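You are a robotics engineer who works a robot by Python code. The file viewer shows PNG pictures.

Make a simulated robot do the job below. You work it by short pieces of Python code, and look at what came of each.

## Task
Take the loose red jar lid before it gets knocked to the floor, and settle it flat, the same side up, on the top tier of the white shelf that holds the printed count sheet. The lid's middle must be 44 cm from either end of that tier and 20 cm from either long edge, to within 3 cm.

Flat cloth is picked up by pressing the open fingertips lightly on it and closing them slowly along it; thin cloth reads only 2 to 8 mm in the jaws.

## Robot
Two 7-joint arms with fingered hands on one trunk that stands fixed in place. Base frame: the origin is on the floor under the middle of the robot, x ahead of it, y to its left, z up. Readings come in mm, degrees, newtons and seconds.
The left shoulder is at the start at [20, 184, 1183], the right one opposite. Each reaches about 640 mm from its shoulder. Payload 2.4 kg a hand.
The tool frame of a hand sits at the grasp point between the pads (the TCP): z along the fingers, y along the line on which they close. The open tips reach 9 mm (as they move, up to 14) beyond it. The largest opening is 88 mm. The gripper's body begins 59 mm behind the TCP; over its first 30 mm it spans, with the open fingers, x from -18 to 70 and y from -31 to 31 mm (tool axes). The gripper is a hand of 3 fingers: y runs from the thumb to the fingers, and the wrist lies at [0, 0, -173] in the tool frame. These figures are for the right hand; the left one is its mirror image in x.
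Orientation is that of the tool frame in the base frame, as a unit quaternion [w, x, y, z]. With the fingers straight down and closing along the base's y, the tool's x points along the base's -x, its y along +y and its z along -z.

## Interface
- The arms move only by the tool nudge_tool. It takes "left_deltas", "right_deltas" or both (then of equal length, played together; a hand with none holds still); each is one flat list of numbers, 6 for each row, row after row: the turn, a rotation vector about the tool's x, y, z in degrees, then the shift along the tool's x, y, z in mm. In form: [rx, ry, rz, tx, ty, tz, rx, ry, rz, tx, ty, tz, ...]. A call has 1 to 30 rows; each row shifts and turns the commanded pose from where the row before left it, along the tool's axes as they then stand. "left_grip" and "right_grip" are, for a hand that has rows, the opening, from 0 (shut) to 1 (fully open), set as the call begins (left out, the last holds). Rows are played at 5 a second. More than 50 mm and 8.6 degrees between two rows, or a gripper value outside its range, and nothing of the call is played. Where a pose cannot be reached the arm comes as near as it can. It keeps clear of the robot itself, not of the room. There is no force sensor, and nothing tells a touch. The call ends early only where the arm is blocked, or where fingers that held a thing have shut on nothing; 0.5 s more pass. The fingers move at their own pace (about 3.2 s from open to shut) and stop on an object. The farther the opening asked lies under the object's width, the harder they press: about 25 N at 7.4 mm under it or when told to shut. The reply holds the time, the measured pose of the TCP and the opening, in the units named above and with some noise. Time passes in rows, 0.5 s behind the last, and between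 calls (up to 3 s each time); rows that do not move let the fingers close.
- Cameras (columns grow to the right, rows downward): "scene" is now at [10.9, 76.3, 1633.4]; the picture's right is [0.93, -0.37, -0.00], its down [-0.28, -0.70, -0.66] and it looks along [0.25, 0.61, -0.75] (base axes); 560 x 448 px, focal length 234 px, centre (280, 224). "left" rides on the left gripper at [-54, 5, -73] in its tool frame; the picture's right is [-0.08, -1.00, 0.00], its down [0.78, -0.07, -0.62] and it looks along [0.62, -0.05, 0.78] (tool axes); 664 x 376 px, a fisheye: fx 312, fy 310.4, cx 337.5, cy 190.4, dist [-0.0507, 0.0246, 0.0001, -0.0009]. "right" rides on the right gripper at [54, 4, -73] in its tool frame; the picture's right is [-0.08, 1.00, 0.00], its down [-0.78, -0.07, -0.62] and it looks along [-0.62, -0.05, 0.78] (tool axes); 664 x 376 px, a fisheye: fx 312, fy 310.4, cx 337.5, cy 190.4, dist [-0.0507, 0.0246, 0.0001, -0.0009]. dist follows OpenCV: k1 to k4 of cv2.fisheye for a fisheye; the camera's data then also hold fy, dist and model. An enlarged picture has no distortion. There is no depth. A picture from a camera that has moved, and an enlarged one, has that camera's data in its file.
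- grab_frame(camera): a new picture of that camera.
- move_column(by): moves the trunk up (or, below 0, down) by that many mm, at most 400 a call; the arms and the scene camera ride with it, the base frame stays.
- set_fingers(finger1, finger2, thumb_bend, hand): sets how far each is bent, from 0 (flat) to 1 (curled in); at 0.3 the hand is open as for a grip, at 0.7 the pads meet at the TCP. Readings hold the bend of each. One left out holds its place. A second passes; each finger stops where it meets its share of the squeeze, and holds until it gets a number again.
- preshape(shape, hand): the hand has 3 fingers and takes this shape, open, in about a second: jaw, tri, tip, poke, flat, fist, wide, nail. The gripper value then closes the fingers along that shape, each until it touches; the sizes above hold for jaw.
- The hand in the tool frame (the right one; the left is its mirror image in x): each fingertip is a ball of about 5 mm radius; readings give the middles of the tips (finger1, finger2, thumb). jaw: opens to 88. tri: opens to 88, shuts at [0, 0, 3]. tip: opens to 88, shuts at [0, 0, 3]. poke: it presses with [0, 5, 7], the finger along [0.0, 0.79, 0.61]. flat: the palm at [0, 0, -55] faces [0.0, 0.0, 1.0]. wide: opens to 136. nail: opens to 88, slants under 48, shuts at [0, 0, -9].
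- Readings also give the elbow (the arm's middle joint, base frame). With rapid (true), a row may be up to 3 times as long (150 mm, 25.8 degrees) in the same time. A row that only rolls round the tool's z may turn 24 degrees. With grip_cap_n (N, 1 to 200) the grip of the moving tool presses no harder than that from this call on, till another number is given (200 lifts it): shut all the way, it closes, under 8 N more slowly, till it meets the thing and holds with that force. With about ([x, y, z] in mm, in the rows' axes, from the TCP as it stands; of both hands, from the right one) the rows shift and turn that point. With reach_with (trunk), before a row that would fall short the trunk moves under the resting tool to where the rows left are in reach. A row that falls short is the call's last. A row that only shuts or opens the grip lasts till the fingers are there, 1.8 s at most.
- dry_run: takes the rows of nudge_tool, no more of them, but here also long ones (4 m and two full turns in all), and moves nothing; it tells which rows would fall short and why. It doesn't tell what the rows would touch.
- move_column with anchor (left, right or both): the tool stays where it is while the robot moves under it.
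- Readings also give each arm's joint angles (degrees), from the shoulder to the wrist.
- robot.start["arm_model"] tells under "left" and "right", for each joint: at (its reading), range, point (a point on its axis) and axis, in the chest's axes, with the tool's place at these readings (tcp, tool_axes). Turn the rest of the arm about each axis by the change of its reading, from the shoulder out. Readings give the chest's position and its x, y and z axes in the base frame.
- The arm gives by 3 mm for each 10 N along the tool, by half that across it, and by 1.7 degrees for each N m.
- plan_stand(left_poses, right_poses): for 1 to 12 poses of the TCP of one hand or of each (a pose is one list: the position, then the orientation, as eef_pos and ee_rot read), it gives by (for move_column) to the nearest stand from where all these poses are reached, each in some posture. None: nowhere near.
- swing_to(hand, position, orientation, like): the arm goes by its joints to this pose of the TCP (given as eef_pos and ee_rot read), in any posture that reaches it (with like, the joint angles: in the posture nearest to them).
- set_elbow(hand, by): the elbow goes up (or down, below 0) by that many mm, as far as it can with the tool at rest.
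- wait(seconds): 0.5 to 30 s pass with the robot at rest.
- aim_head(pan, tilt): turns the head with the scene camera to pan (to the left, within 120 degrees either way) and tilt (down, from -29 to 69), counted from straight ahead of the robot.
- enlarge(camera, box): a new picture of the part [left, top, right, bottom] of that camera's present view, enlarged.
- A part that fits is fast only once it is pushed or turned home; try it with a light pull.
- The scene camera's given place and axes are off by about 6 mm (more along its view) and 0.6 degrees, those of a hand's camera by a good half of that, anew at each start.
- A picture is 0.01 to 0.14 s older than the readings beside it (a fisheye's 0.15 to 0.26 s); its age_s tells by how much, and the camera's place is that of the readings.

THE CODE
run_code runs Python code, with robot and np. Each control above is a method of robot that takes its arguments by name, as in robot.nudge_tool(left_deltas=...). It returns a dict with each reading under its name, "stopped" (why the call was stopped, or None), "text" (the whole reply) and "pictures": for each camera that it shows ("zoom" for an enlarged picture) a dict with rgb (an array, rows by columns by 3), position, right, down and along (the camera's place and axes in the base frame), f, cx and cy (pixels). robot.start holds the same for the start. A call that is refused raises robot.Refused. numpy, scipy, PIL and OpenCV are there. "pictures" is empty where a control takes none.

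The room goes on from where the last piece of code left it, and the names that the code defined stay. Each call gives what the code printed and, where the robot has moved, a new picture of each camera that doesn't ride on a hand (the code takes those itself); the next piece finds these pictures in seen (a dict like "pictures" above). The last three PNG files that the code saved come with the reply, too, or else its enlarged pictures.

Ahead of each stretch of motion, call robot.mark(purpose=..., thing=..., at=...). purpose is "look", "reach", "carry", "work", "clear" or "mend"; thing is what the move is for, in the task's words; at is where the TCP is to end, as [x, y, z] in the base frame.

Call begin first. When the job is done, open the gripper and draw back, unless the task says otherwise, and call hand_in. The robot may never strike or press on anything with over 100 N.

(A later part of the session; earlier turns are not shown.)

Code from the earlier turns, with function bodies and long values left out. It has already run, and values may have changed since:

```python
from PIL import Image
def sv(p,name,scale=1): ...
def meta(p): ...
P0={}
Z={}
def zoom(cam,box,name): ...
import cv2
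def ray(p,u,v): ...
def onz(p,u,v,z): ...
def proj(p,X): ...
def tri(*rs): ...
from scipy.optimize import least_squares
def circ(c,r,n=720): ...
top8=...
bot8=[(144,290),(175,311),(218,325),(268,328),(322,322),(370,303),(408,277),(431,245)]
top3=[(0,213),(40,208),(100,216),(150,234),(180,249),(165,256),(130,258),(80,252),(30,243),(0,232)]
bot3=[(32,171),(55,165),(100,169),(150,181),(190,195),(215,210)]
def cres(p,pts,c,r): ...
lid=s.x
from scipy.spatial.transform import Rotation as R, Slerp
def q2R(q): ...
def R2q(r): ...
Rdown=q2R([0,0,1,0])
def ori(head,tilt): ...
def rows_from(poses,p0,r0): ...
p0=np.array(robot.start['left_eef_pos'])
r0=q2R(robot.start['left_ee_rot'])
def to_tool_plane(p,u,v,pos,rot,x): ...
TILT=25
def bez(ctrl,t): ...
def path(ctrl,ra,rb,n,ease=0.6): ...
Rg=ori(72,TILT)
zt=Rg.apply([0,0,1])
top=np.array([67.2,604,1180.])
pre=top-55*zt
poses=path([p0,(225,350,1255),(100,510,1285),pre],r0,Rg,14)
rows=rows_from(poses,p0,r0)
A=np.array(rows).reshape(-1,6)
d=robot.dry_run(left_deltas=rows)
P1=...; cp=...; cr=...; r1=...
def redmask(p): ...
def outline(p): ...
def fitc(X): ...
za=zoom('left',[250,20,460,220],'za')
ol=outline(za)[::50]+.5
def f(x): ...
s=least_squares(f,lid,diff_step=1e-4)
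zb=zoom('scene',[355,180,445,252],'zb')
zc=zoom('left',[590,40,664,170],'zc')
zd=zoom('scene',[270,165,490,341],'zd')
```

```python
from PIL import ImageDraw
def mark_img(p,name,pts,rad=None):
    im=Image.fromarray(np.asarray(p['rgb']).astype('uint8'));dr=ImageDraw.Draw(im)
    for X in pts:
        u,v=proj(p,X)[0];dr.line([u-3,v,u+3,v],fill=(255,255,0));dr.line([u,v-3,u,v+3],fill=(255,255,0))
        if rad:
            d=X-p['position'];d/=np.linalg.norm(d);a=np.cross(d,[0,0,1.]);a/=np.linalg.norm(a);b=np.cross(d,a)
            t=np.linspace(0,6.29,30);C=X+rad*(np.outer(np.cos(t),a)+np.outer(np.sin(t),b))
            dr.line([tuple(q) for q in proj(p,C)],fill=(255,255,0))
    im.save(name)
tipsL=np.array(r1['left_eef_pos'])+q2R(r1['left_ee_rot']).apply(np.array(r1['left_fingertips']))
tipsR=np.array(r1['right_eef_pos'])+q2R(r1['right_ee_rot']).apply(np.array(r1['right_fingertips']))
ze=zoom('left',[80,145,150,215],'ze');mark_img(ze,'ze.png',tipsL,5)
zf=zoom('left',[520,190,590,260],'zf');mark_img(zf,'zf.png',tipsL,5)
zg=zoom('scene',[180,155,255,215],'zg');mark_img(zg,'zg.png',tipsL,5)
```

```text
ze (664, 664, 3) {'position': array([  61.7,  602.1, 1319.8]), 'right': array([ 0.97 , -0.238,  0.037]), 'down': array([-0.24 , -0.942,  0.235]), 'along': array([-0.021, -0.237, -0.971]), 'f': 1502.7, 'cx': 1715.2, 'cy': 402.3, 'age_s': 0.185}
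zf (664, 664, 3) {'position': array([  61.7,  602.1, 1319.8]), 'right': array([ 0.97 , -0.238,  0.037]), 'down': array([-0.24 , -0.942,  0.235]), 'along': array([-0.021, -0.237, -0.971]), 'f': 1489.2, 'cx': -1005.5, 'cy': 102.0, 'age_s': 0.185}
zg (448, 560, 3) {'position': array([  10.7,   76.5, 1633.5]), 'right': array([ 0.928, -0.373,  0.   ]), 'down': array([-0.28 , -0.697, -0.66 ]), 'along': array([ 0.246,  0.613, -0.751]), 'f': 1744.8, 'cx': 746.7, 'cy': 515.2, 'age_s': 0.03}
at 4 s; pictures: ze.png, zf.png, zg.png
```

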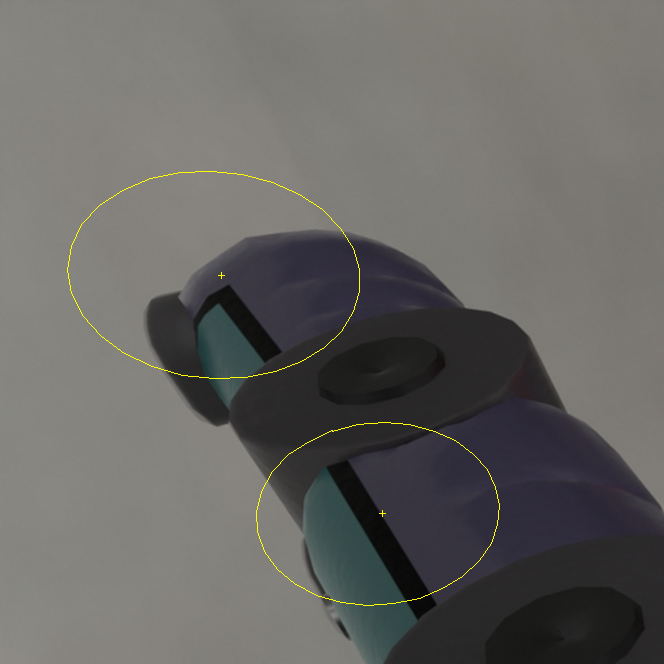

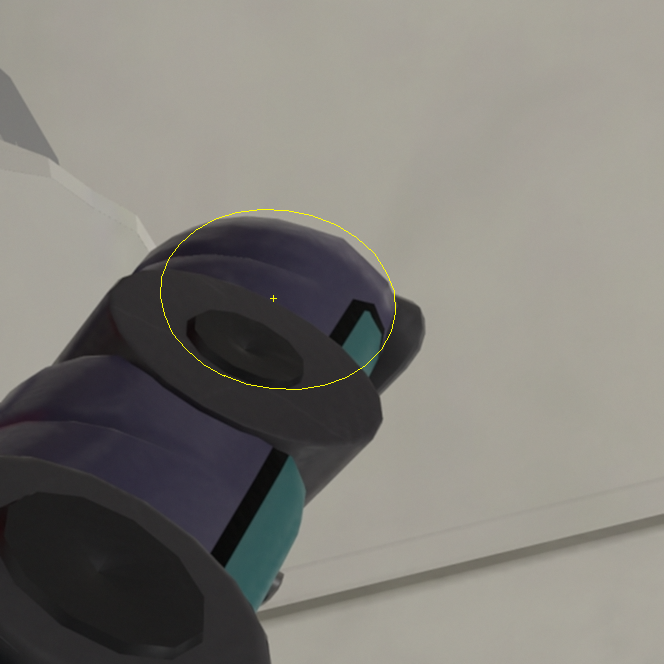

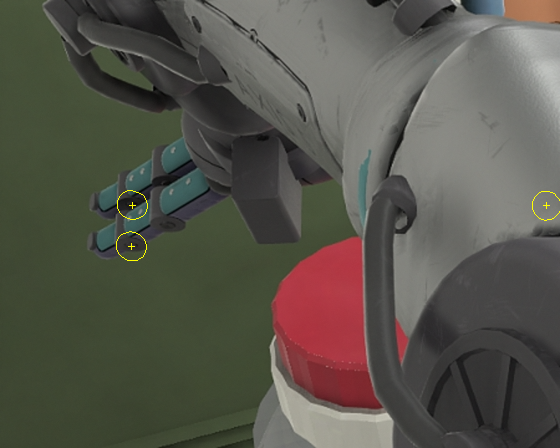

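```python
def corr(p,e):
    M=np.stack([p['right'],p['down'],p['along']],1).astype(float)
    M2=M@R.from_rotvec(e[3:],degrees=True).as_matrix()
    q=dict(p);q['position']=np.array(p['position'])+M@e[:3];q['right'],q['down'],q['along']=M2.T;return q
def ang(p,uv,X):
    o,d=ray(p,*uv);v=X-o;v/=np.linalg.norm(v);a=np.cross(d,p['right']);a/=np.linalg.norm(a);b=np.cross(d,a)
    return np.degrees([v@a,v@b])
def cang(p,pts,c,r):
    out=[]
    for u,v in pts:
        o,d=ray(p,u,v);t=np.linspace(0,2*np.pi,360,endpoint=False)
        C=circ(c,r,360);k=np.argmin(np.linalg.norm(np.cross(C-o,d),axis=1));T=np.array([-np.sin(t[k]),np.cos(t[k]),0])
        n=np.cross(T,d);n/=np.linalg.norm(n);out.append(np.degrees((C[k]-o)@n/np.linalg.norm(C[k]-o)))
    return np.array(out)
obs={'A':[('s',zb,(51,116)),('l',zc,(480,458)),('r',Z['z6'],(419,45))],
'B':[('s',zb,(353,110)),('l',zc,(656,484))],
'C':[('s',zb,(451,272)),('l',zc,(583,625))],
'D':[('s',zb,(119,279)),('l',zc,(421,606)),('r',Z['z6'],(338,27))],
'FR':[('s',Z['z2'],(186,80)),('r',Z['z6'],(343,135))],
'NL':[('l',Z['z5'],(280,486)),('l',P1,(354,340))],
'TC':[('s',zd,(526,399)),('r',P0['right'],(381,235))],
'TN':[('s',P0['scene'],(347,390.5)),('l',P0['left'],(463.5,39))]}
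known=[('l',ze,(312,330),tipsL[0],.5),('l',zf,(268,305),tipsL[2],.5),('s',zg,(106,202),tipsL[0],.1),('s',zg,(107,244),tipsL[1],.1)]
tips0=p0+r0.apply(np.array(robot.start['left_fingertips']))
known+=[('l',P0['left'],(189,151),tips0[0],.6),('l',P0['left'],(483,187),tips0[2],.6)]
names=list(obs)
X0=[tri(*[ray(p,*uv) for _,p,uv in obs[n]])[0] for n in names]
def unpack(x): return {'s':x[0:6],'l':x[6:12],'r':x[12:18]},x[18:23],x[23:].reshape(-1,3)
def F(x):
    E,L,X=unpack(x);res=[E['s']/([4]*3+[.4]*3),E['l']/([2.3]*3+[.25]*3),E['r']/([2.3]*3+[.25]*3)]
    for n,Xn in zip(names,X):
        for c,p,uv in obs[n]: res.append(ang(corr(p,E[c]),uv,Xn)/.15)
    for c,p,uv,Xk,sg in known: res.append(ang(corr(p,E[c]),uv,Xk)/sg)
    res.append((X[:4,2]-X[:4,2].mean())/.3); res.append((X[4:6,2]-X[:4,2].mean())/2)
    cx,cy,a,b,r=L
    res+=[cang(corr(za,E['l']),ol[::2],(cx,cy,a),r)/.5,cang(corr(Z['z3'],E['l']),top3,(cx,cy,a),r)/.3,cang(corr(Z['z3'],E['l']),bot3,(cx,cy,b),r)/.3,
          cang(corr(Z['z8'],E['s']),top8,(cx,cy,a),r)/.2,cang(corr(Z['z8'],E['s']),bot8,(cx,cy,b),r)/.2]
    return np.concatenate(res)
s=least_squares(F,np.r_[np.zeros(18),[74,598,1181,1160,38.5],np.ravel(X0)],max_nfev=25)
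E,L,X=unpack(s.x);print(E);print('lid',L);print(dict(zip(names,X)));print(s.cost,np.abs(s.fun).max())
sd=np.sqrt(np.diag(np.linalg.inv(s.jac.T@s.jac)));print(sd[18:26])
zs=X[:4,2].mean()
for c,p,uv in [('s',Z['z2'],(186,80)),('s',Z['z2'],(481,322)),('l',Z['z5'],(280,486)),('l',zc,(40,527)),('l',zc,(663,366)),('l',P1,(311,200))]:
    print(onz(corr(p,E[c]),*uv,zs))
```

```text
{'s': array([ 2.916,  0.473,  2.283,  0.121,  0.439, -0.183]), 'l': array([-1.197, -1.223, -2.09 ,  0.102,  0.007,  0.189]), 'r': array([ 0.057,  1.628, -0.824, -0.123, -0.072,  0.12 ])}
lid [  74.77   599.557 1180.873 1159.97    39.059]
{'A': array([625.261, 627.1  , 958.746]), 'B': array([823.723, 555.687, 958.737]), 'C': array([773.181, 415.183, 958.744]), 'D': array([576.304, 485.561, 958.695]), 'FR': array([894.798, 668.119, 959.362]), 'NL': array([ 20.747, 281.959, 958.244]), 'TC': array([816.826,  81.801, 737.146]), 'TN': array([250.425,  80.991, 738.75 ])}
11.511327433732149 1.0981407601979865
[0.645 0.689 0.805 0.019 0.374 3.836 2.64  2.427]
[894.041 665.936 958.731]
[893.96  283.963 958.731]
[ 21.178 281.794 958.731]
[165.078 669.531 958.731]
[802.798 668.225 958.731]
[ 19.37  512.556 958.731]
at 4 s; pictures: none, as the robot has not moved
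```

```python
top=np.array([L[0],L[1],L[2]]);gp=top+7.5*zt-np.array([0,0.7,0.7])
poses=path([cp,gp-30*zt,gp],cr,Rg,6)
robot.mark(purpose='reach',thing='red jar lid',at=[float(v) for v in gp])
r=robot.nudge_tool(left_deltas=rows_from(poses,cp,cr),left_grip=0.82);cp,cr=poses[-1]
def show(r):
    print({k:r[k] for k in ['stopped','time','left_eef_pos','left_ee_rot','left_width','left_bend','left_fingertips','left_joint angles','chest position']})
show(r)
P2=robot.grab_frame(camera='left')['pictures']['left'];sv(P2,'l2.png',2)
if r['stopped'] is None:
    r=robot.nudge_tool(left_deltas=[0]*6,left_grip=0.0,grip_cap_n=8);show(r);r3=r
    P3=robot.grab_frame(camera='left')['pictures']['left'];sv(P3,'l3.png',2)
```

```text
{'stopped': None, 'time': 5.8, 'left_eef_pos': [77.0, 601.8, 1173.7], 'left_ee_rot': [0.175, -0.572, 0.791, 0.126], 'left_width': 125.1, 'left_bend': [0.13, 0.13, 0.0], 'left_fingertips': [[-8.4, 59.7, -0.7], [8.5, 59.5, -1.0], [0.3, -61.7, -4.7]], 'left_joint angles': [155.8, 27.5, -97.2, 82.6, 44.9, -55.0, 49.4], 'chest position': [-0.9, 0.7, 1182.2]}
{'stopped': None, 'time': 11.6, 'left_eef_pos': [77.0, 601.9, 1173.5], 'left_ee_rot': [0.175, -0.572, 0.791, 0.126], 'left_width': 116.9, 'left_bend': [0.0, 0.0, 0.27], 'left_fingertips': [[-7.8, 68.1, -8.0], [7.7, 67.8, -8.0], [0.5, -48.9, 2.0]], 'left_joint angles': [155.8, 27.5, -97.2, 82.7, 44.9, -54.9, 49.4], 'chest position': [-0.9, 0.7, 1182.2]}
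at 12 s; pictures: scene, l2.png, l3.png
```

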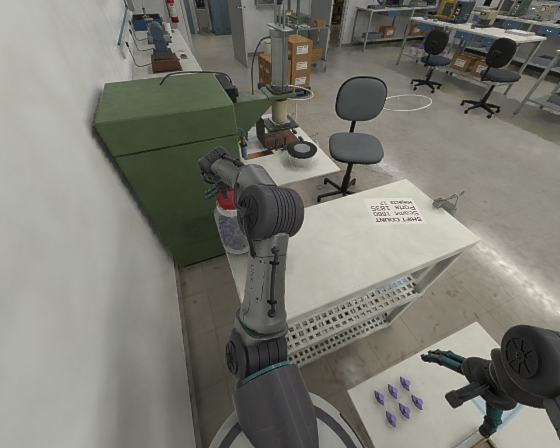

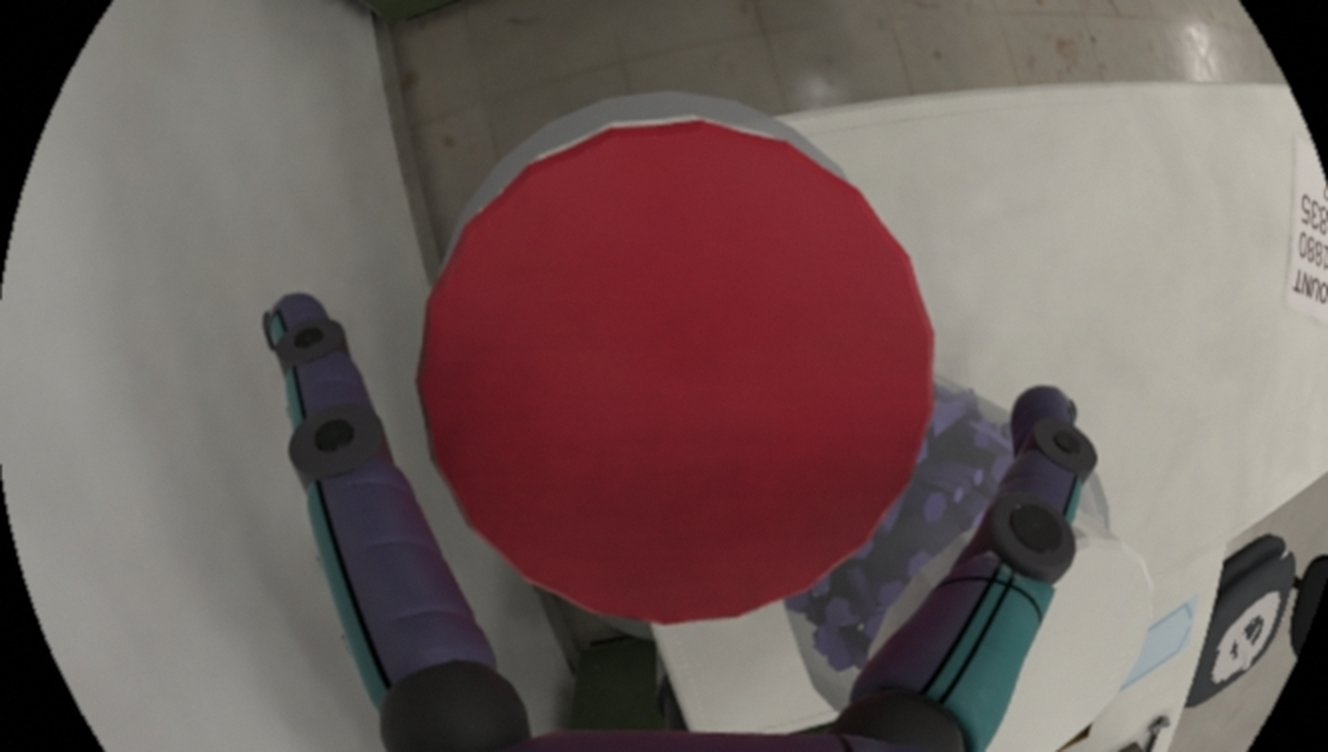

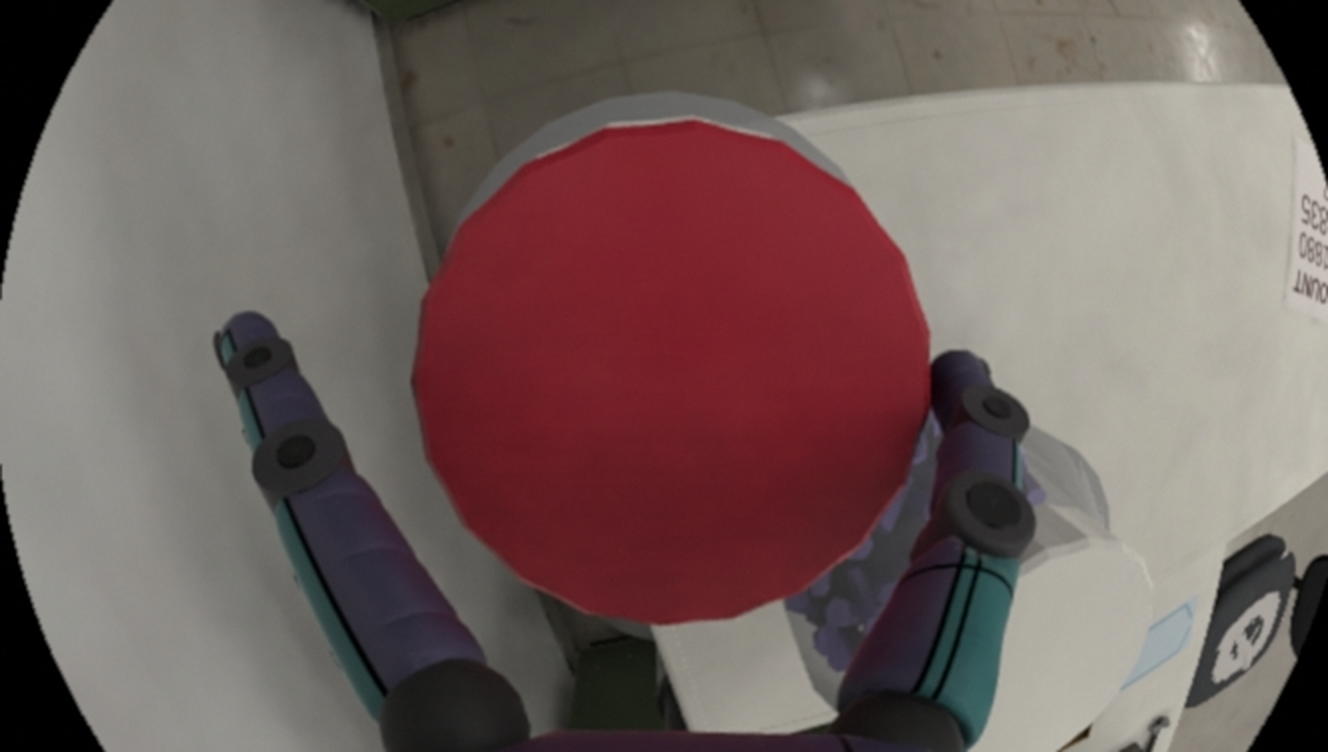

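```python
print(r3['text'])
g=robot.grab_frame(camera='left');print(g['text']);P4=g['pictures']['left'];sv(P4,'l4.png',2)
```

```text
time: 11.6
left_eef_pos: [77.0, 601.9, 1173.5]
left_ee_rot: [0.175, -0.572, 0.791, 0.126]
left_width: 116.9
left_shape: wide
left_bend: [0.0, 0.0, 0.27]
left_fingertips: [[-7.8, 68.1, -8.0], [7.7, 67.8, -8.0], [0.5, -48.9, 2.0]]
left_joint angles: [155.8, 27.5, -97.2, 82.7, 44.9, -54.9, 49.4]
left_elbow: [100.9, 318.7, 1368.4]
right_eef_pos: [275.0, 16.5, 1211.2]
right_ee_rot: [-0.001, 0.0, 1.0, 0.0]
right_width: 88.2
right_shape: jaw
right_bend: [0.3, 0.3, 0.3]
right_fingertips: [[8.2, 48.8, 4.3], [-7.8, 49.5, 4.8], [0.5, -50.6, 3.4]]
right_joint angles: [154.2, -1.1, 53.9, 82.1, -20.2, -81.7, -35.8]
right_elbow: [140.1, -158.0, 1389.7]
left joints allow a turn about the tool's z of: [230.0, -130.0]
trunk travel left (down, up): [-396.0, 434.0]
chest position: [-0.9, 0.7, 1182.2]
chest axes: [[1.0, 0.0, -0.0002], [0.0, 1.0, -0.0002], [0.0002, 0.0002, 1.0]]
head pan, tilt: [68.1, 48.7]
taken
at 14 s; pictures: l4.png
```

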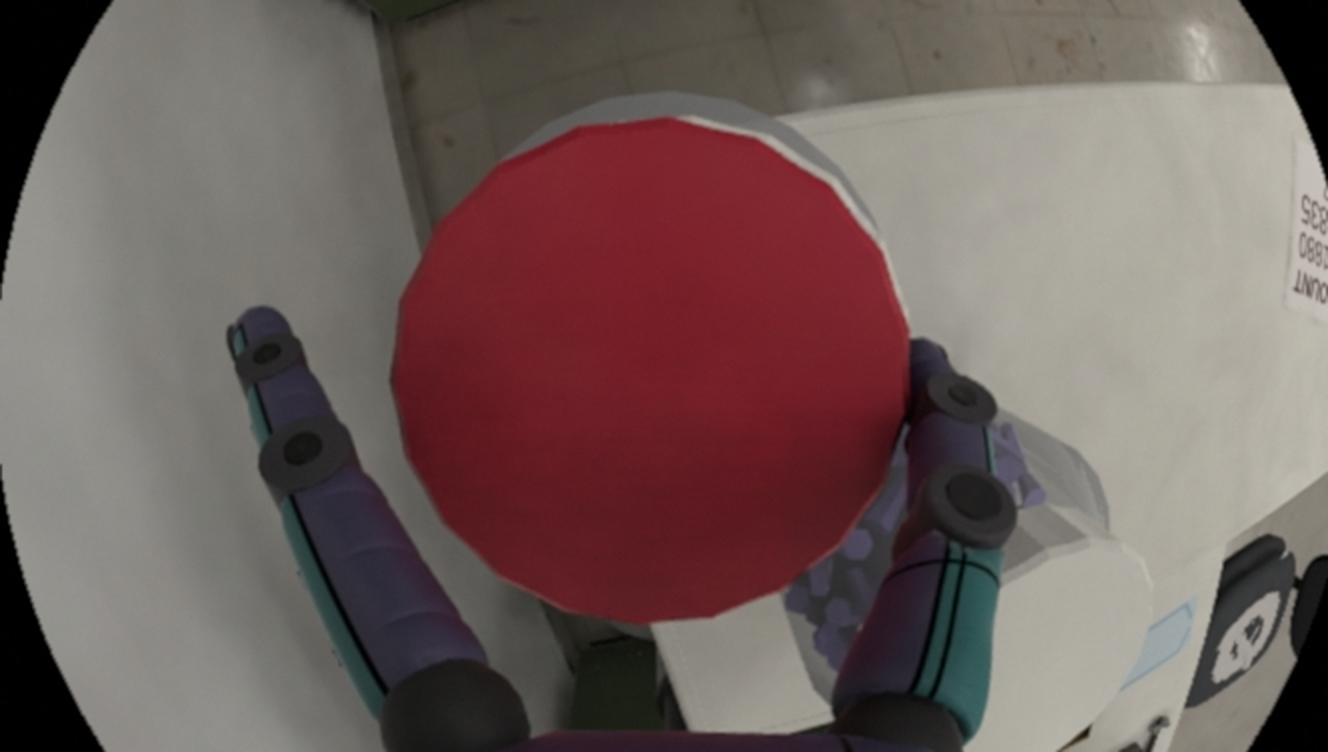

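```python
r=robot.nudge_tool(left_deltas=[0]*6,left_grip=0.45,grip_cap_n=200);show(r);r5=r
P5=robot.grab_frame(camera='left')['pictures']['left'];sv(P5,'l5.png',2)
zh=zoom('scene',[195,170,270,230],'zh')
```

```text
{'stopped': None, 'time': 16.7, 'left_eef_pos': [77.6, 602.3, 1174.8], 'left_ee_rot': [0.176, -0.573, 0.791, 0.125], 'left_width': 73.2, 'left_bend': [0.42, 0.41, 0.33], 'left_fingertips': [[-8.3, 37.9, 4.3], [7.1, 38.3, 3.2], [0.7, -47.5, 3.0]], 'left_joint angles': [155.9, 27.5, -97.2, 82.5, 44.9, -55.1, 49.5], 'chest position': [-0.9, 0.5, 1182.2]}
zh (448, 560, 3) {'position': array([  10.9,   76.2, 1633.6]), 'right': array([ 0.928, -0.373, -0.   ]), 'down': array([-0.28 , -0.697, -0.66 ]), 'along': array([ 0.246,  0.613, -0.751]), 'f': 1744.8, 'cx': 634.7, 'cy': 403.2, 'age_s': 0.04}
at 17 s; pictures: scene, l5.png, zh.png
```

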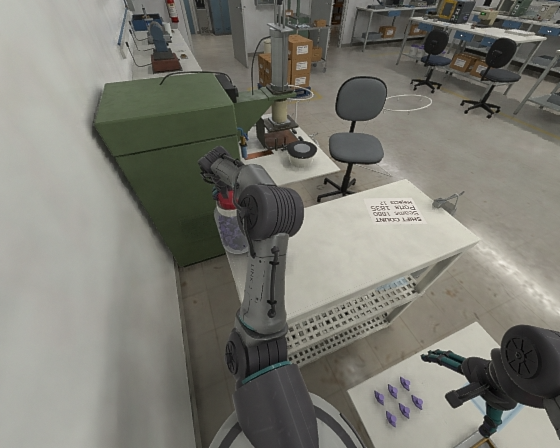

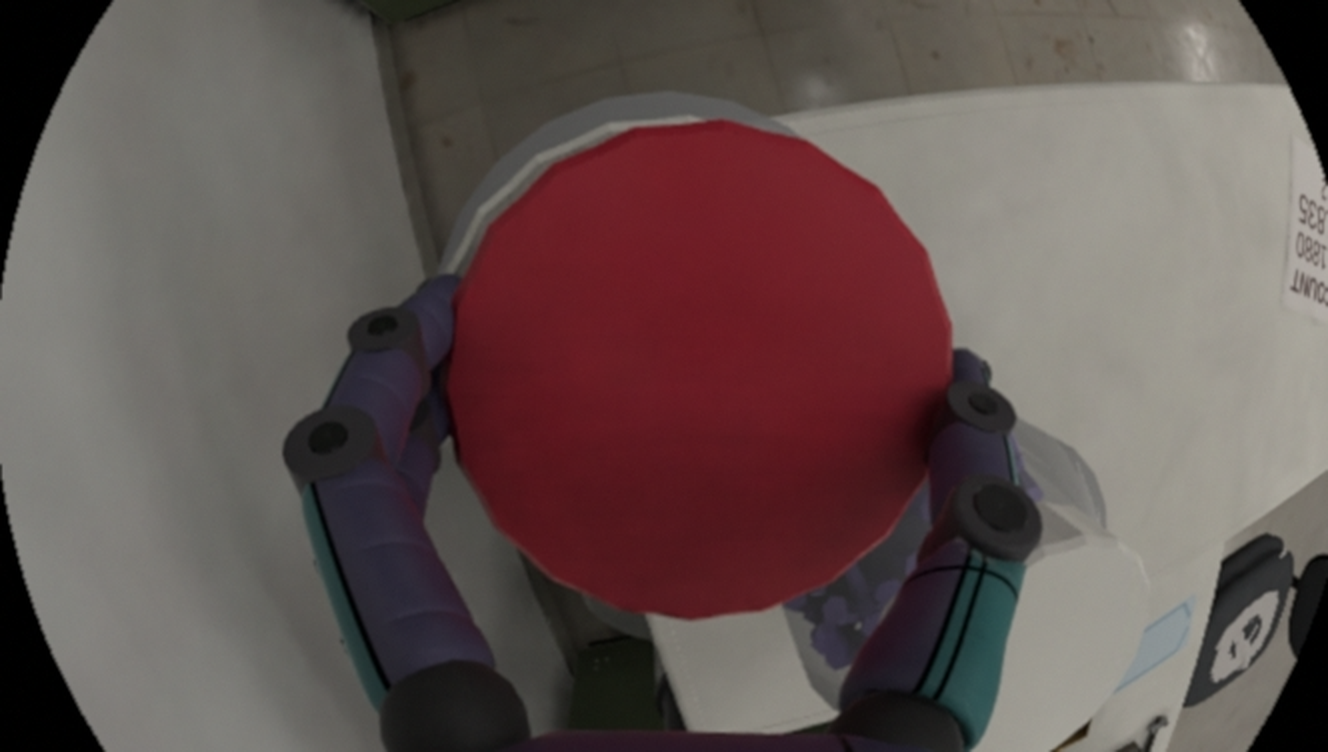

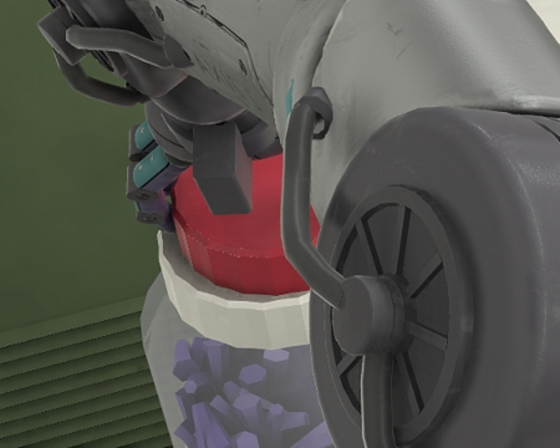

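```python
robot.mark(purpose='carry',thing='red jar lid',at=[457,478,974])
poses=[(cp+np.array(d),cr) for d in [(0,0,4),(0,0,11),(1,0,21),(5,0,32)]]
r=robot.nudge_tool(left_deltas=rows_from(poses,cp,cr));cp,cr=poses[-1];show(r);r6=r
P6=robot.grab_frame(camera='left')['pictures']['left'];sv(P6,'l6.png',2)
zi=zoom('scene',[195,165,270,225],'zi')
def lidfit(p,z):
    q=corr(p,E['l']);o=outline(p)[::4]+.5;X=np.array([onz(q,u,v,z) for u,v in o])
    for _ in range(4):
        c=fitc(X);e=np.hypot(X[:,0]-c[0],X[:,1]-c[1])-c[2];X=X[np.abs(e)<max(.6,1.5*e.std())]
    return np.array(c)
print(lidfit(P1,1180),lidfit(P2,1180),lidfit(P5,1180),lidfit(P6,1180+r['left_eef_pos'][2]-r5['left_eef_pos'][2]))
for z in (1176,1178,1182):print(z,lidfit(P1,z),lidfit(P2,z))
```

```text
{'stopped': None, 'time': 17.9, 'left_eef_pos': [82.9, 601.0, 1207.5], 'left_ee_rot': [0.175, -0.572, 0.791, 0.126], 'left_width': 73.1, 'left_bend': [0.42, 0.41, 0.33], 'left_fingertips': [[-8.3, 37.9, 4.3], [7.1, 38.3, 3.2], [0.7, -47.5, 3.0]], 'left_joint angles': [156.0, 26.4, -99.4, 76.2, 42.8, -61.8, 53.6], 'chest position': [-0.8, 0.7, 1182.2]}
zi (448, 560, 3) {'position': array([  10.9,   76.5, 1633.5]), 'right': array([ 0.928, -0.373, -0.   ]), 'down': array([-0.28 , -0.697, -0.66 ]), 'along': array([ 0.246,  0.613, -0.751]), 'f': 1744.8, 'cx': 634.7, 'cy': 440.5, 'age_s': 0.047}
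[ 74.776 599.769  38.765] [ 74.909 599.007  38.262] [ 79.393 598.416  38.117] [ 85.069 598.843  37.3  ]
1176 [ 75.18  599.649  39.855] [ 74.817 597.911  40.086]
1178 [ 74.973 599.709  39.313] [ 74.876 598.46   39.167]
1182 [ 74.58  599.829  38.217] [ 74.935 599.55   37.362]
at 18 s; pictures: scene, l6.png, zi.png
```

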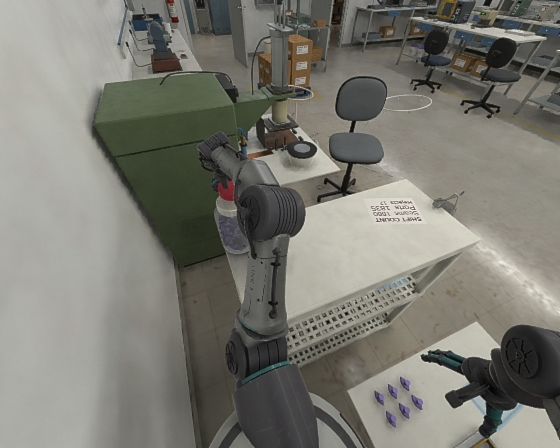

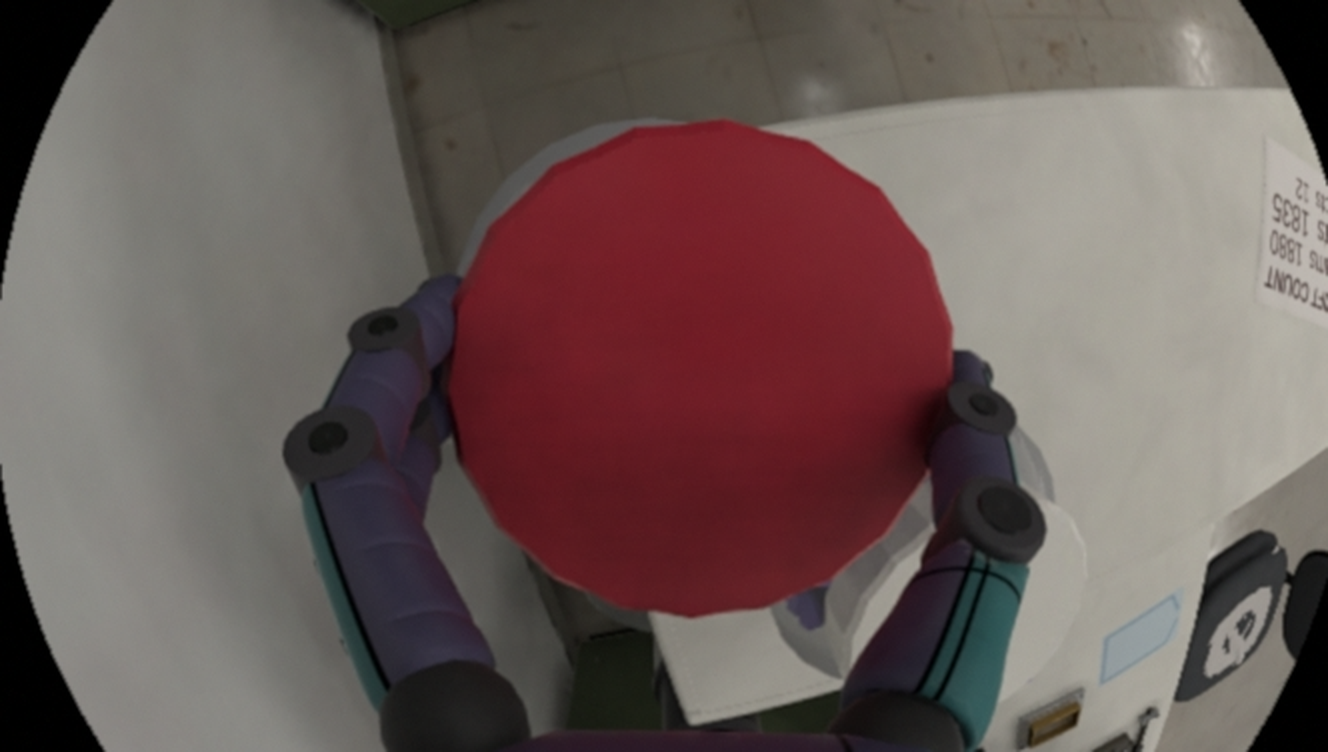

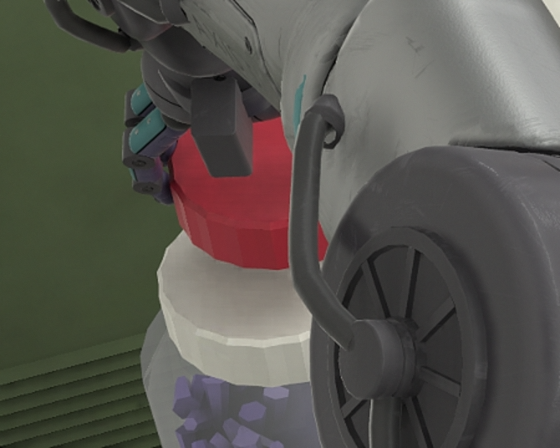

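```python
off=Rg.inv().apply(np.array([79.4,598.4,1158.3])-np.array(r5['left_eef_pos']))
Rp=ori(36,TILT);goal=np.array([457,475.5,958.7]);pp=goal-Rp.apply(off);print(pp)
ab=pp+[0,0,22]
poses=path([cp,(240,615,1240),(450,500,1190),ab],cr,Rp,18,ease=.85)
rows=rows_from(poses,cp,cr);A=np.array(rows).reshape(-1,6);print(np.linalg.norm(A[:,:3],axis=1).max(),np.linalg.norm(A[:,3:],axis=1).max())
print(np.array([p for p,_ in poses]).round())
d=robot.dry_run(left_deltas=rows+rows_from([(pp-[0,0,4],Rp)],ab,Rp));print(d['text'])
if 'every row is in reach' in d['text']:
    robot.mark(purpose='carry',thing='red jar lid',at=[float(v) for v in pp])
    r=robot.nudge_tool(left_deltas=rows);cp,cr=poses[-1];show(r);r7=r
    P7=robot.grab_frame(camera='left')['pictures']['left'];sv(P7,'l7.png',2)
    zj=zoom('scene',[305,205,405,285],'zj')
```

```text
[457.836 479.713 975.2  ]
2.8395061728395268 40.41460059135415
[[  89.  602. 1207.]
 [ 104.  603. 1210.]
 [ 125.  602. 1213.]
 [ 152.  600. 1215.]
 [ 183.  596. 1215.]
 [ 217.  589. 1214.]
 [ 253.  579. 1209.]
 [ 290.  567. 1200.]
 [ 326.  553. 1187.]
 [ 359.  539. 1169.]
 [ 389.  525. 1147.]
 [ 414.  512. 1122.]
 [ 432.  501. 1094.]
 [ 445.  492. 1067.]
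 [ 452.  486. 1041.]
 [ 456.  483. 1020.]
 [ 457.  481. 1005.]
 [ 458.  480.  997.]]
every row is in reach
left fingertips at the last pose, as now bent (base frame): [[444.0, 515.0, 972.0], [431.0, 507.0, 966.0], [487.0, 441.0, 970.0]]
{'stopped': 'stopped in row 10 (left hand): the held thing left the tool; the commanded pose is now the measured one', 'time': 20.2, 'left_eef_pos': [334.7, 550.3, 1183.5], 'left_ee_rot': [0.191, -0.44, 0.872, 0.098], 'left_width': 56.9, 'left_bend': [0.44, 0.45, 0.45], 'left_fingertips': [[-8.8, 34.0, 4.5], [7.7, 33.1, 3.8], [-0.4, -36.5, 3.1]], 'left_joint angles': [129.4, 21.7, -73.6, 49.5, 48.3, -68.4, 75.7], 'chest position': [-0.8, 0.7, 1181.7]}
zj (448, 560, 3) {'position': array([  10.7,   76.5, 1633.1]), 'right': array([ 0.928, -0.372,  0.   ]), 'down': array([-0.28 , -0.697, -0.66 ]), 'along': array([ 0.246,  0.613, -0.751]), 'f': 1308.6, 'cx': -140.0, 'cy': 106.4, 'age_s': 0.028}
at 20 s; pictures: scene, l7.png, zj.png
```

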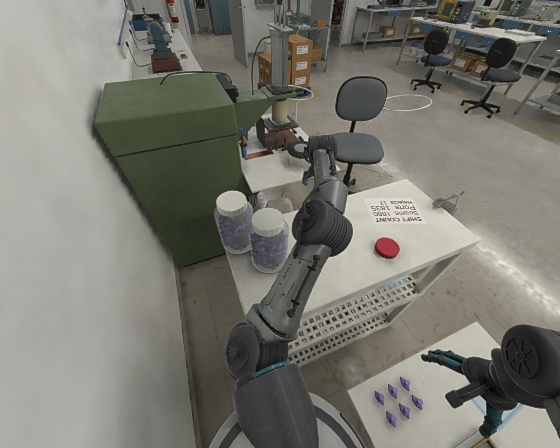

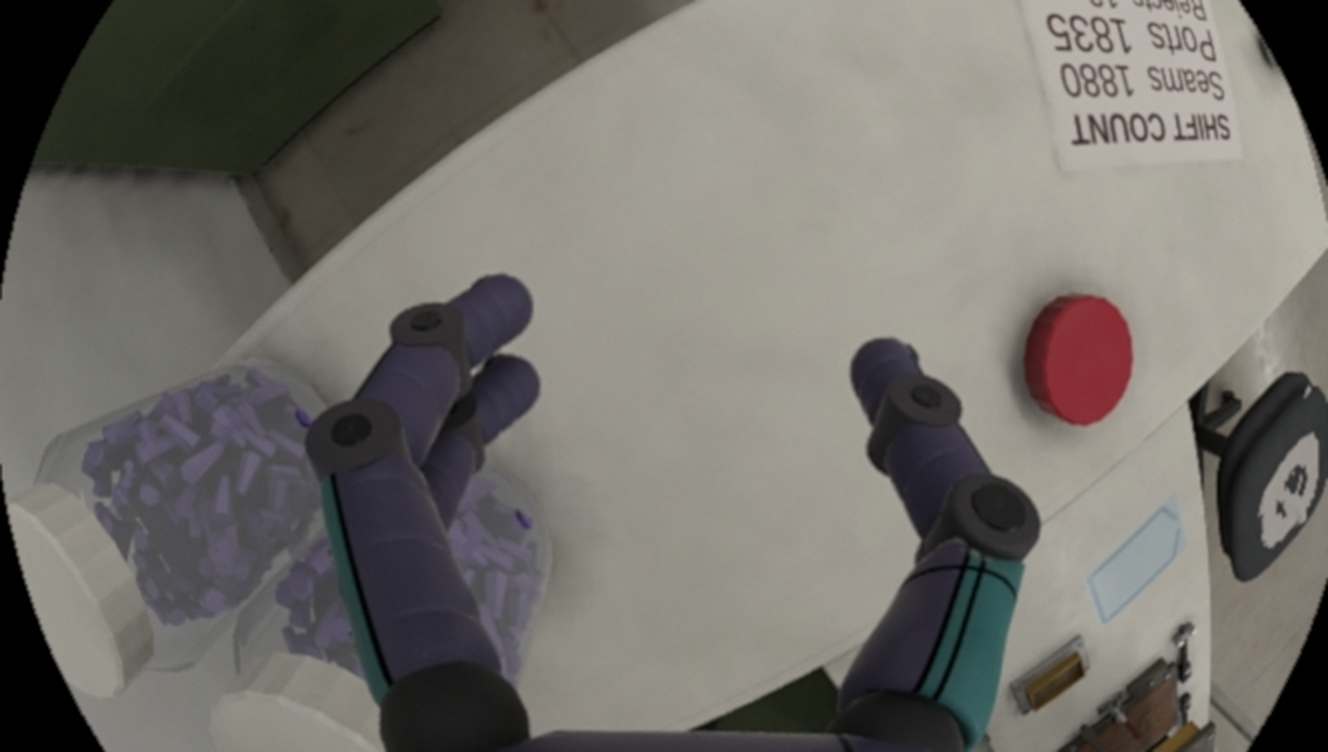

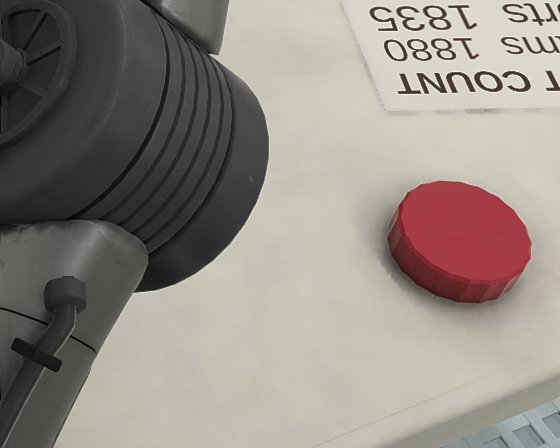

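```python
cp=np.array(r7['left_eef_pos']);cr=q2R(r7['left_ee_rot'])
zk=zoom('scene',[362,228,412,268],'zk')
zl=zoom('left',[495,135,585,225],'zl')
zm=zoom('scene',[200,175,310,285],'zm')
def silfit(ps,x0,fix=None):
    ols=[(corr(p,E[c]),outline(p)[::12]+.5) for c,p in ps]
    def f(x):
        cx,cy,zb_,h,r=x;res=[]
        for q,o in ols:
            uv=proj(q,np.r_[circ((cx,cy,zb_),r,90),circ((cx,cy,zb_+h),r,90)]).astype('float32');H=cv2.convexHull(uv)
            sc=np.linalg.norm(q['position']-[cx,cy,zb_])/q['f']
            res+=[cv2.pointPolygonTest(H,(float(u),float(v)),True)*sc for u,v in o]
        if fix is not None: res.append((zb_-fix)*50)
        return res
    s=least_squares(f,x0,diff_step=2e-4,loss='soft_l1',f_scale=.5);return s.x,np.std(s.fun)
g=onz(corr(zj,E['s']),462,230,980);print(g)
print(silfit([('s',zk),('l',zl)],[g[0],g[1],959,21,39]))
print(silfit([('s',zk)],[g[0],g[1],959,21,39],958.7))
print(silfit([('l',zl)],[g[0],g[1],959,21,39],958.7))
print(r7['text'])
```

```text
zk (448, 560, 3) {'position': array([  10.7,   76.5, 1633.1]), 'right': array([ 0.928, -0.372,  0.   ]), 'down': array([-0.28 , -0.697, -0.66 ]), 'along': array([ 0.246,  0.613, -0.751]), 'f': 2617.2, 'cx': -918.4, 'cy': -44.8, 'age_s': 0.028}
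zl (664, 664, 3) {'position': array([ 342.1,  567.7, 1272.5]), 'right': array([ 0.847, -0.531,  0.031]), 'down': array([-0.523, -0.819,  0.235]), 'along': array([-0.1  , -0.215, -0.971]), 'f': 1298.0, 'cx': -727.9, 'cy': 391.6, 'age_s': 0.183}
zm (448, 560, 3) {'position': array([  10.7,   76.5, 1633.1]), 'right': array([ 0.928, -0.372,  0.   ]), 'down': array([-0.28 , -0.697, -0.66 ]), 'along': array([ 0.246,  0.613, -0.751]), 'f': 951.7, 'cx': 381.8, 'cy': 199.6, 'age_s': 0.028}
[540.276 376.577 980.   ]
(array([541.33 , 375.   , 962.968,  17.188,  38.619]), np.float64(1.722887893181888))
(array([544.194, 376.609, 958.7  ,  18.512,  38.79 ]), np.float64(1.0157075933634974))
(array([544.562, 371.82 , 958.7  ,  16.502,  39.252]), np.float64(2.0195944861656656))
time: 20.2
left_eef_pos: [334.7, 550.3, 1183.5]
left_ee_rot: [0.191, -0.44, 0.872, 0.098]
left_width: 56.9
left_shape: wide
left_bend: [0.44, 0.45, 0.45]
left_fingertips: [[-8.8, 34.0, 4.5], [7.7, 33.1, 3.8], [-0.4, -36.5, 3.1]]
left_joint angles: [129.4, 21.7, -73.6, 49.5, 48.3, -68.4, 75.7]
left_elbow: [189.8, 297.3, 1312.8]
right_eef_pos: [275.3, 16.5, 1211.2]
right_ee_rot: [-0.001, 0.0, 1.0, 0.0]
right_width: 88.2
right_shape: jaw
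right_bend: [0.3, 0.3, 0.3]
right_fingertips: [[8.2, 48.8, 4.3], [-7.8, 49.5, 4.8], [0.5, -50.6, 3.4]]
right_joint angles: [154.3, -1.1, 53.9, 82.0, -20.2, -81.9, -35.9]
right_elbow: [140.1, -158.0, 1389.7]
left joints allow a turn about the tool's z of: [280.0, -100.0]
trunk travel left (down, up): [-396.0, 434.0]
chest position: [-0.8, 0.7, 1181.7]
chest axes: [[1.0, 0.0001, -0.0003], [-0.0001, 1.0, -0.0001], [0.0003, 0.0001, 1.0]]
head pan, tilt: [68.1, 48.7]
stopped in row 10 (left hand): the held thing left the tool; the commanded pose is now the measured one
at 20 s; pictures: zk.png, zl.png, zm.png
```

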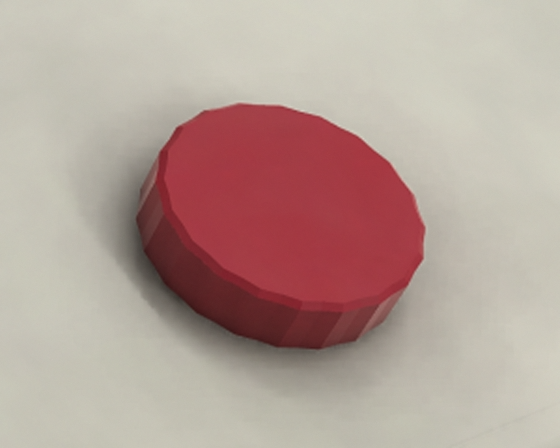

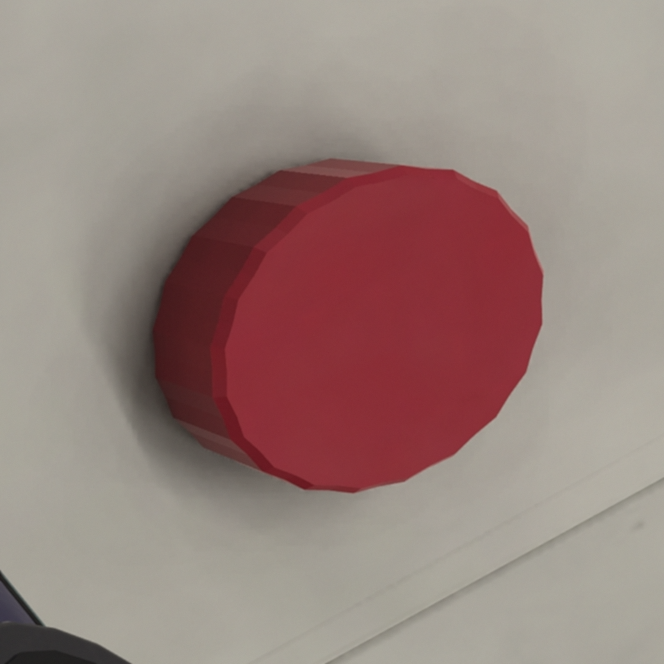

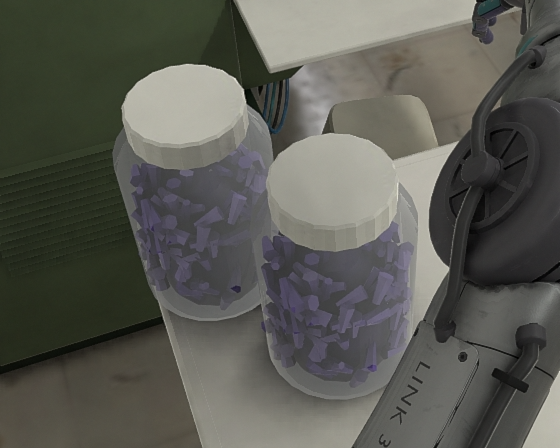

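```python
T2=39
Rg2=ori(22,T2);zt2=Rg2.apply([0,0,1]);h2=np.array([np.cos(np.radians(22)),np.sin(np.radians(22)),0])
gp2=np.array([542,375,974.5])-2.2*h2
pre2=gp2-50*zt2
poses=path([cp,(420,430,1150),pre2-40*zt2,pre2],cr,Rg2,11,ease=.8)
rows=rows_from(poses,cp,cr);A=np.array(rows).reshape(-1,6);print(np.linalg.norm(A[:,:3],axis=1).max(),np.linalg.norm(A[:,3:],axis=1).max())
d=robot.dry_run(left_deltas=rows+rows_from([(gp2+3*h2,Rg2),(np.array([456,474,975]),ori(34,T2))],pre2,Rg2));print(d['text'])
if 'every row is in reach' in d['text']:
    robot.mark(purpose='mend',thing='red jar lid',at=[float(v) for v in gp2])
    r=robot.nudge_tool(left_deltas=rows,left_grip=0.8);cp,cr=poses[-1];show(r);r8=r
    P8=robot.grab_frame(camera='left')['pictures']['left'];sv(P8,'l8.png',2)
    for z in (976,978,980,982):print(z,lidfit(P8,z))
```

```text
4.390520845389953 40.586075517895054
every row is in reach
left fingertips at the last pose, as now bent (base frame): [[443.0, 508.0, 977.0], [433.0, 501.0, 967.0], [478.0, 445.0, 973.0]]
{'stopped': None, 'time': 23.1, 'left_eef_pos': [511.2, 361.6, 1013.4], 'left_ee_rot': [0.33, -0.179, 0.925, 0.064], 'left_width': 109.8, 'left_bend': [0.15, 0.15, 0.05], 'left_fingertips': [[-7.4, 60.3, -3.3], [7.0, 59.9, -3.2], [0.8, -60.1, -3.6]], 'left_joint angles': [111.6, 1.1, -36.4, 66.6, 73.1, -22.7, 44.5], 'chest position': [-0.9, 0.6, 1181.5]}
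976 [541.632 373.49   39.581]
978 [541.049 373.368  38.964]
980 [540.466 373.247  38.348]
982 [539.884 373.126  37.732]
at 23 s; pictures: scene, l8.png
```

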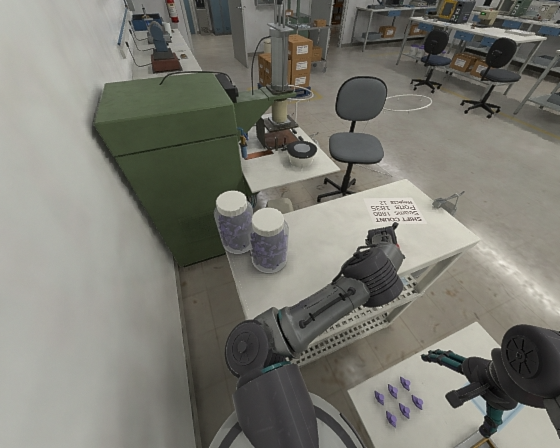

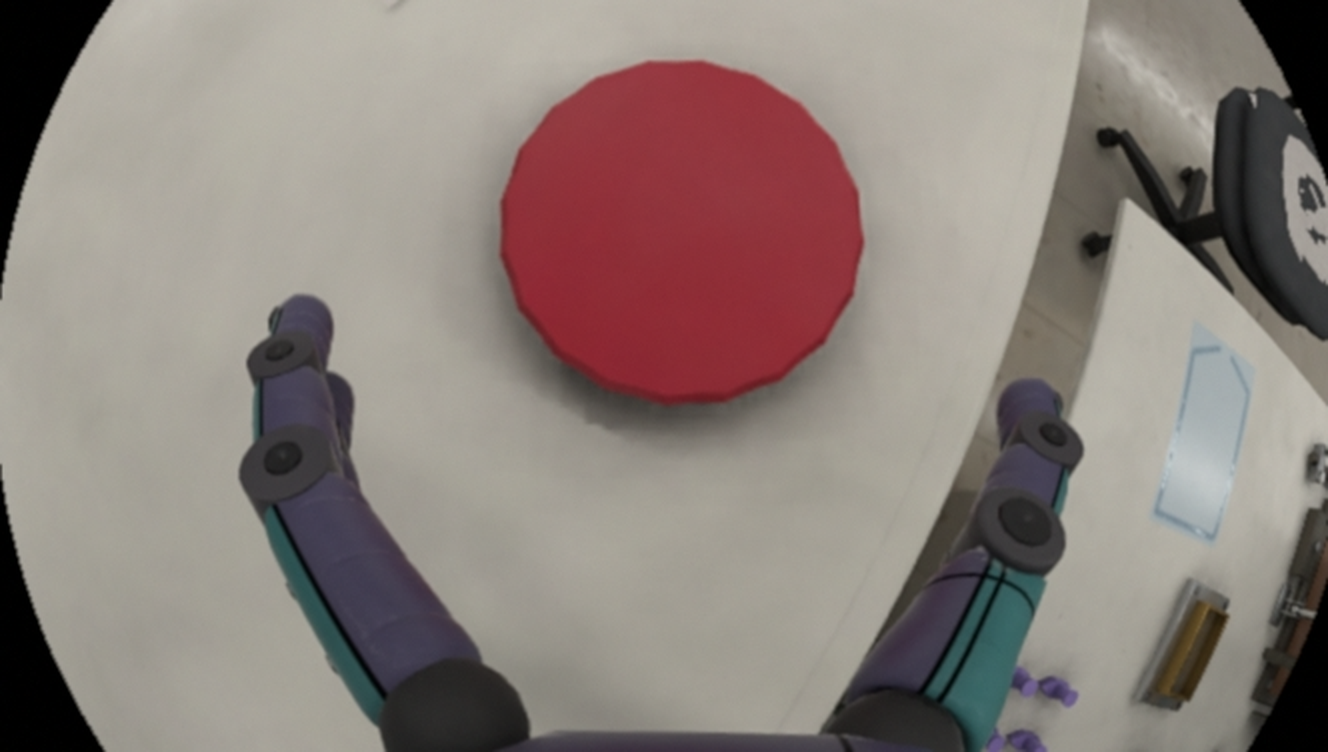

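```python
gp2=np.array([541.3,373.4,973.3])-1.6*h2
robot.mark(purpose='mend',thing='red jar lid',at=[float(v) for v in gp2])
poses=path([cp,gp2],cr,Rg2,5,ease=.8)
r=robot.nudge_tool(left_deltas=rows_from(poses,cp,cr),left_grip=0.74);cp,cr=poses[-1];show(r)
if r['stopped'] is None:
    r=robot.nudge_tool(left_deltas=[0]*6,left_grip=0.53);show(r);r9=r
P9=robot.grab_frame(camera='left')['pictures']['left'];sv(P9,'l9.png',2)
for z in (976,978):print(z,lidfit(P9,z))
print(np.array(r['left_eef_pos'])+q2R(r['left_ee_rot']).apply(np.array(r['left_fingertips'])))
```

```text
{'stopped': None, 'time': 24.4, 'left_eef_pos': [540.4, 373.1, 972.1], 'left_ee_rot': [0.328, -0.179, 0.925, 0.064], 'left_width': 97.9, 'left_bend': [0.22, 0.21, 0.23], 'left_fingertips': [[-7.9, 55.4, 0.7], [8.3, 55.9, 0.4], [-0.5, -56.4, -1.3]], 'left_joint angles': [94.2, 5.9, -44.7, 39.9, 66.7, -29.1, 64.5], 'chest position': [-0.7, 0.7, 1181.5]}
{'stopped': None, 'time': 26.1, 'left_eef_pos': [540.1, 373.1, 972.6], 'left_ee_rot': [0.329, -0.18, 0.925, 0.065], 'left_width': 73.7, 'left_bend': [0.37, 0.37, 0.37], 'left_fingertips': [[-8.4, 42.0, 3.6], [8.0, 43.3, 3.2], [-0.5, -41.9, 2.4]], 'left_joint angles': [94.3, 5.8, -44.7, 40.1, 66.7, -29.0, 64.4], 'chest position': [-0.9, 0.6, 1181.5]}
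976 [541.103 373.641  39.558]
978 [540.948 373.694  38.654]
[[532.47  415.321 975.192]
 [519.958 411.673 965.144]
 [557.6   334.985 970.98 ]]
at 26 s; pictures: scene, l9.png
```

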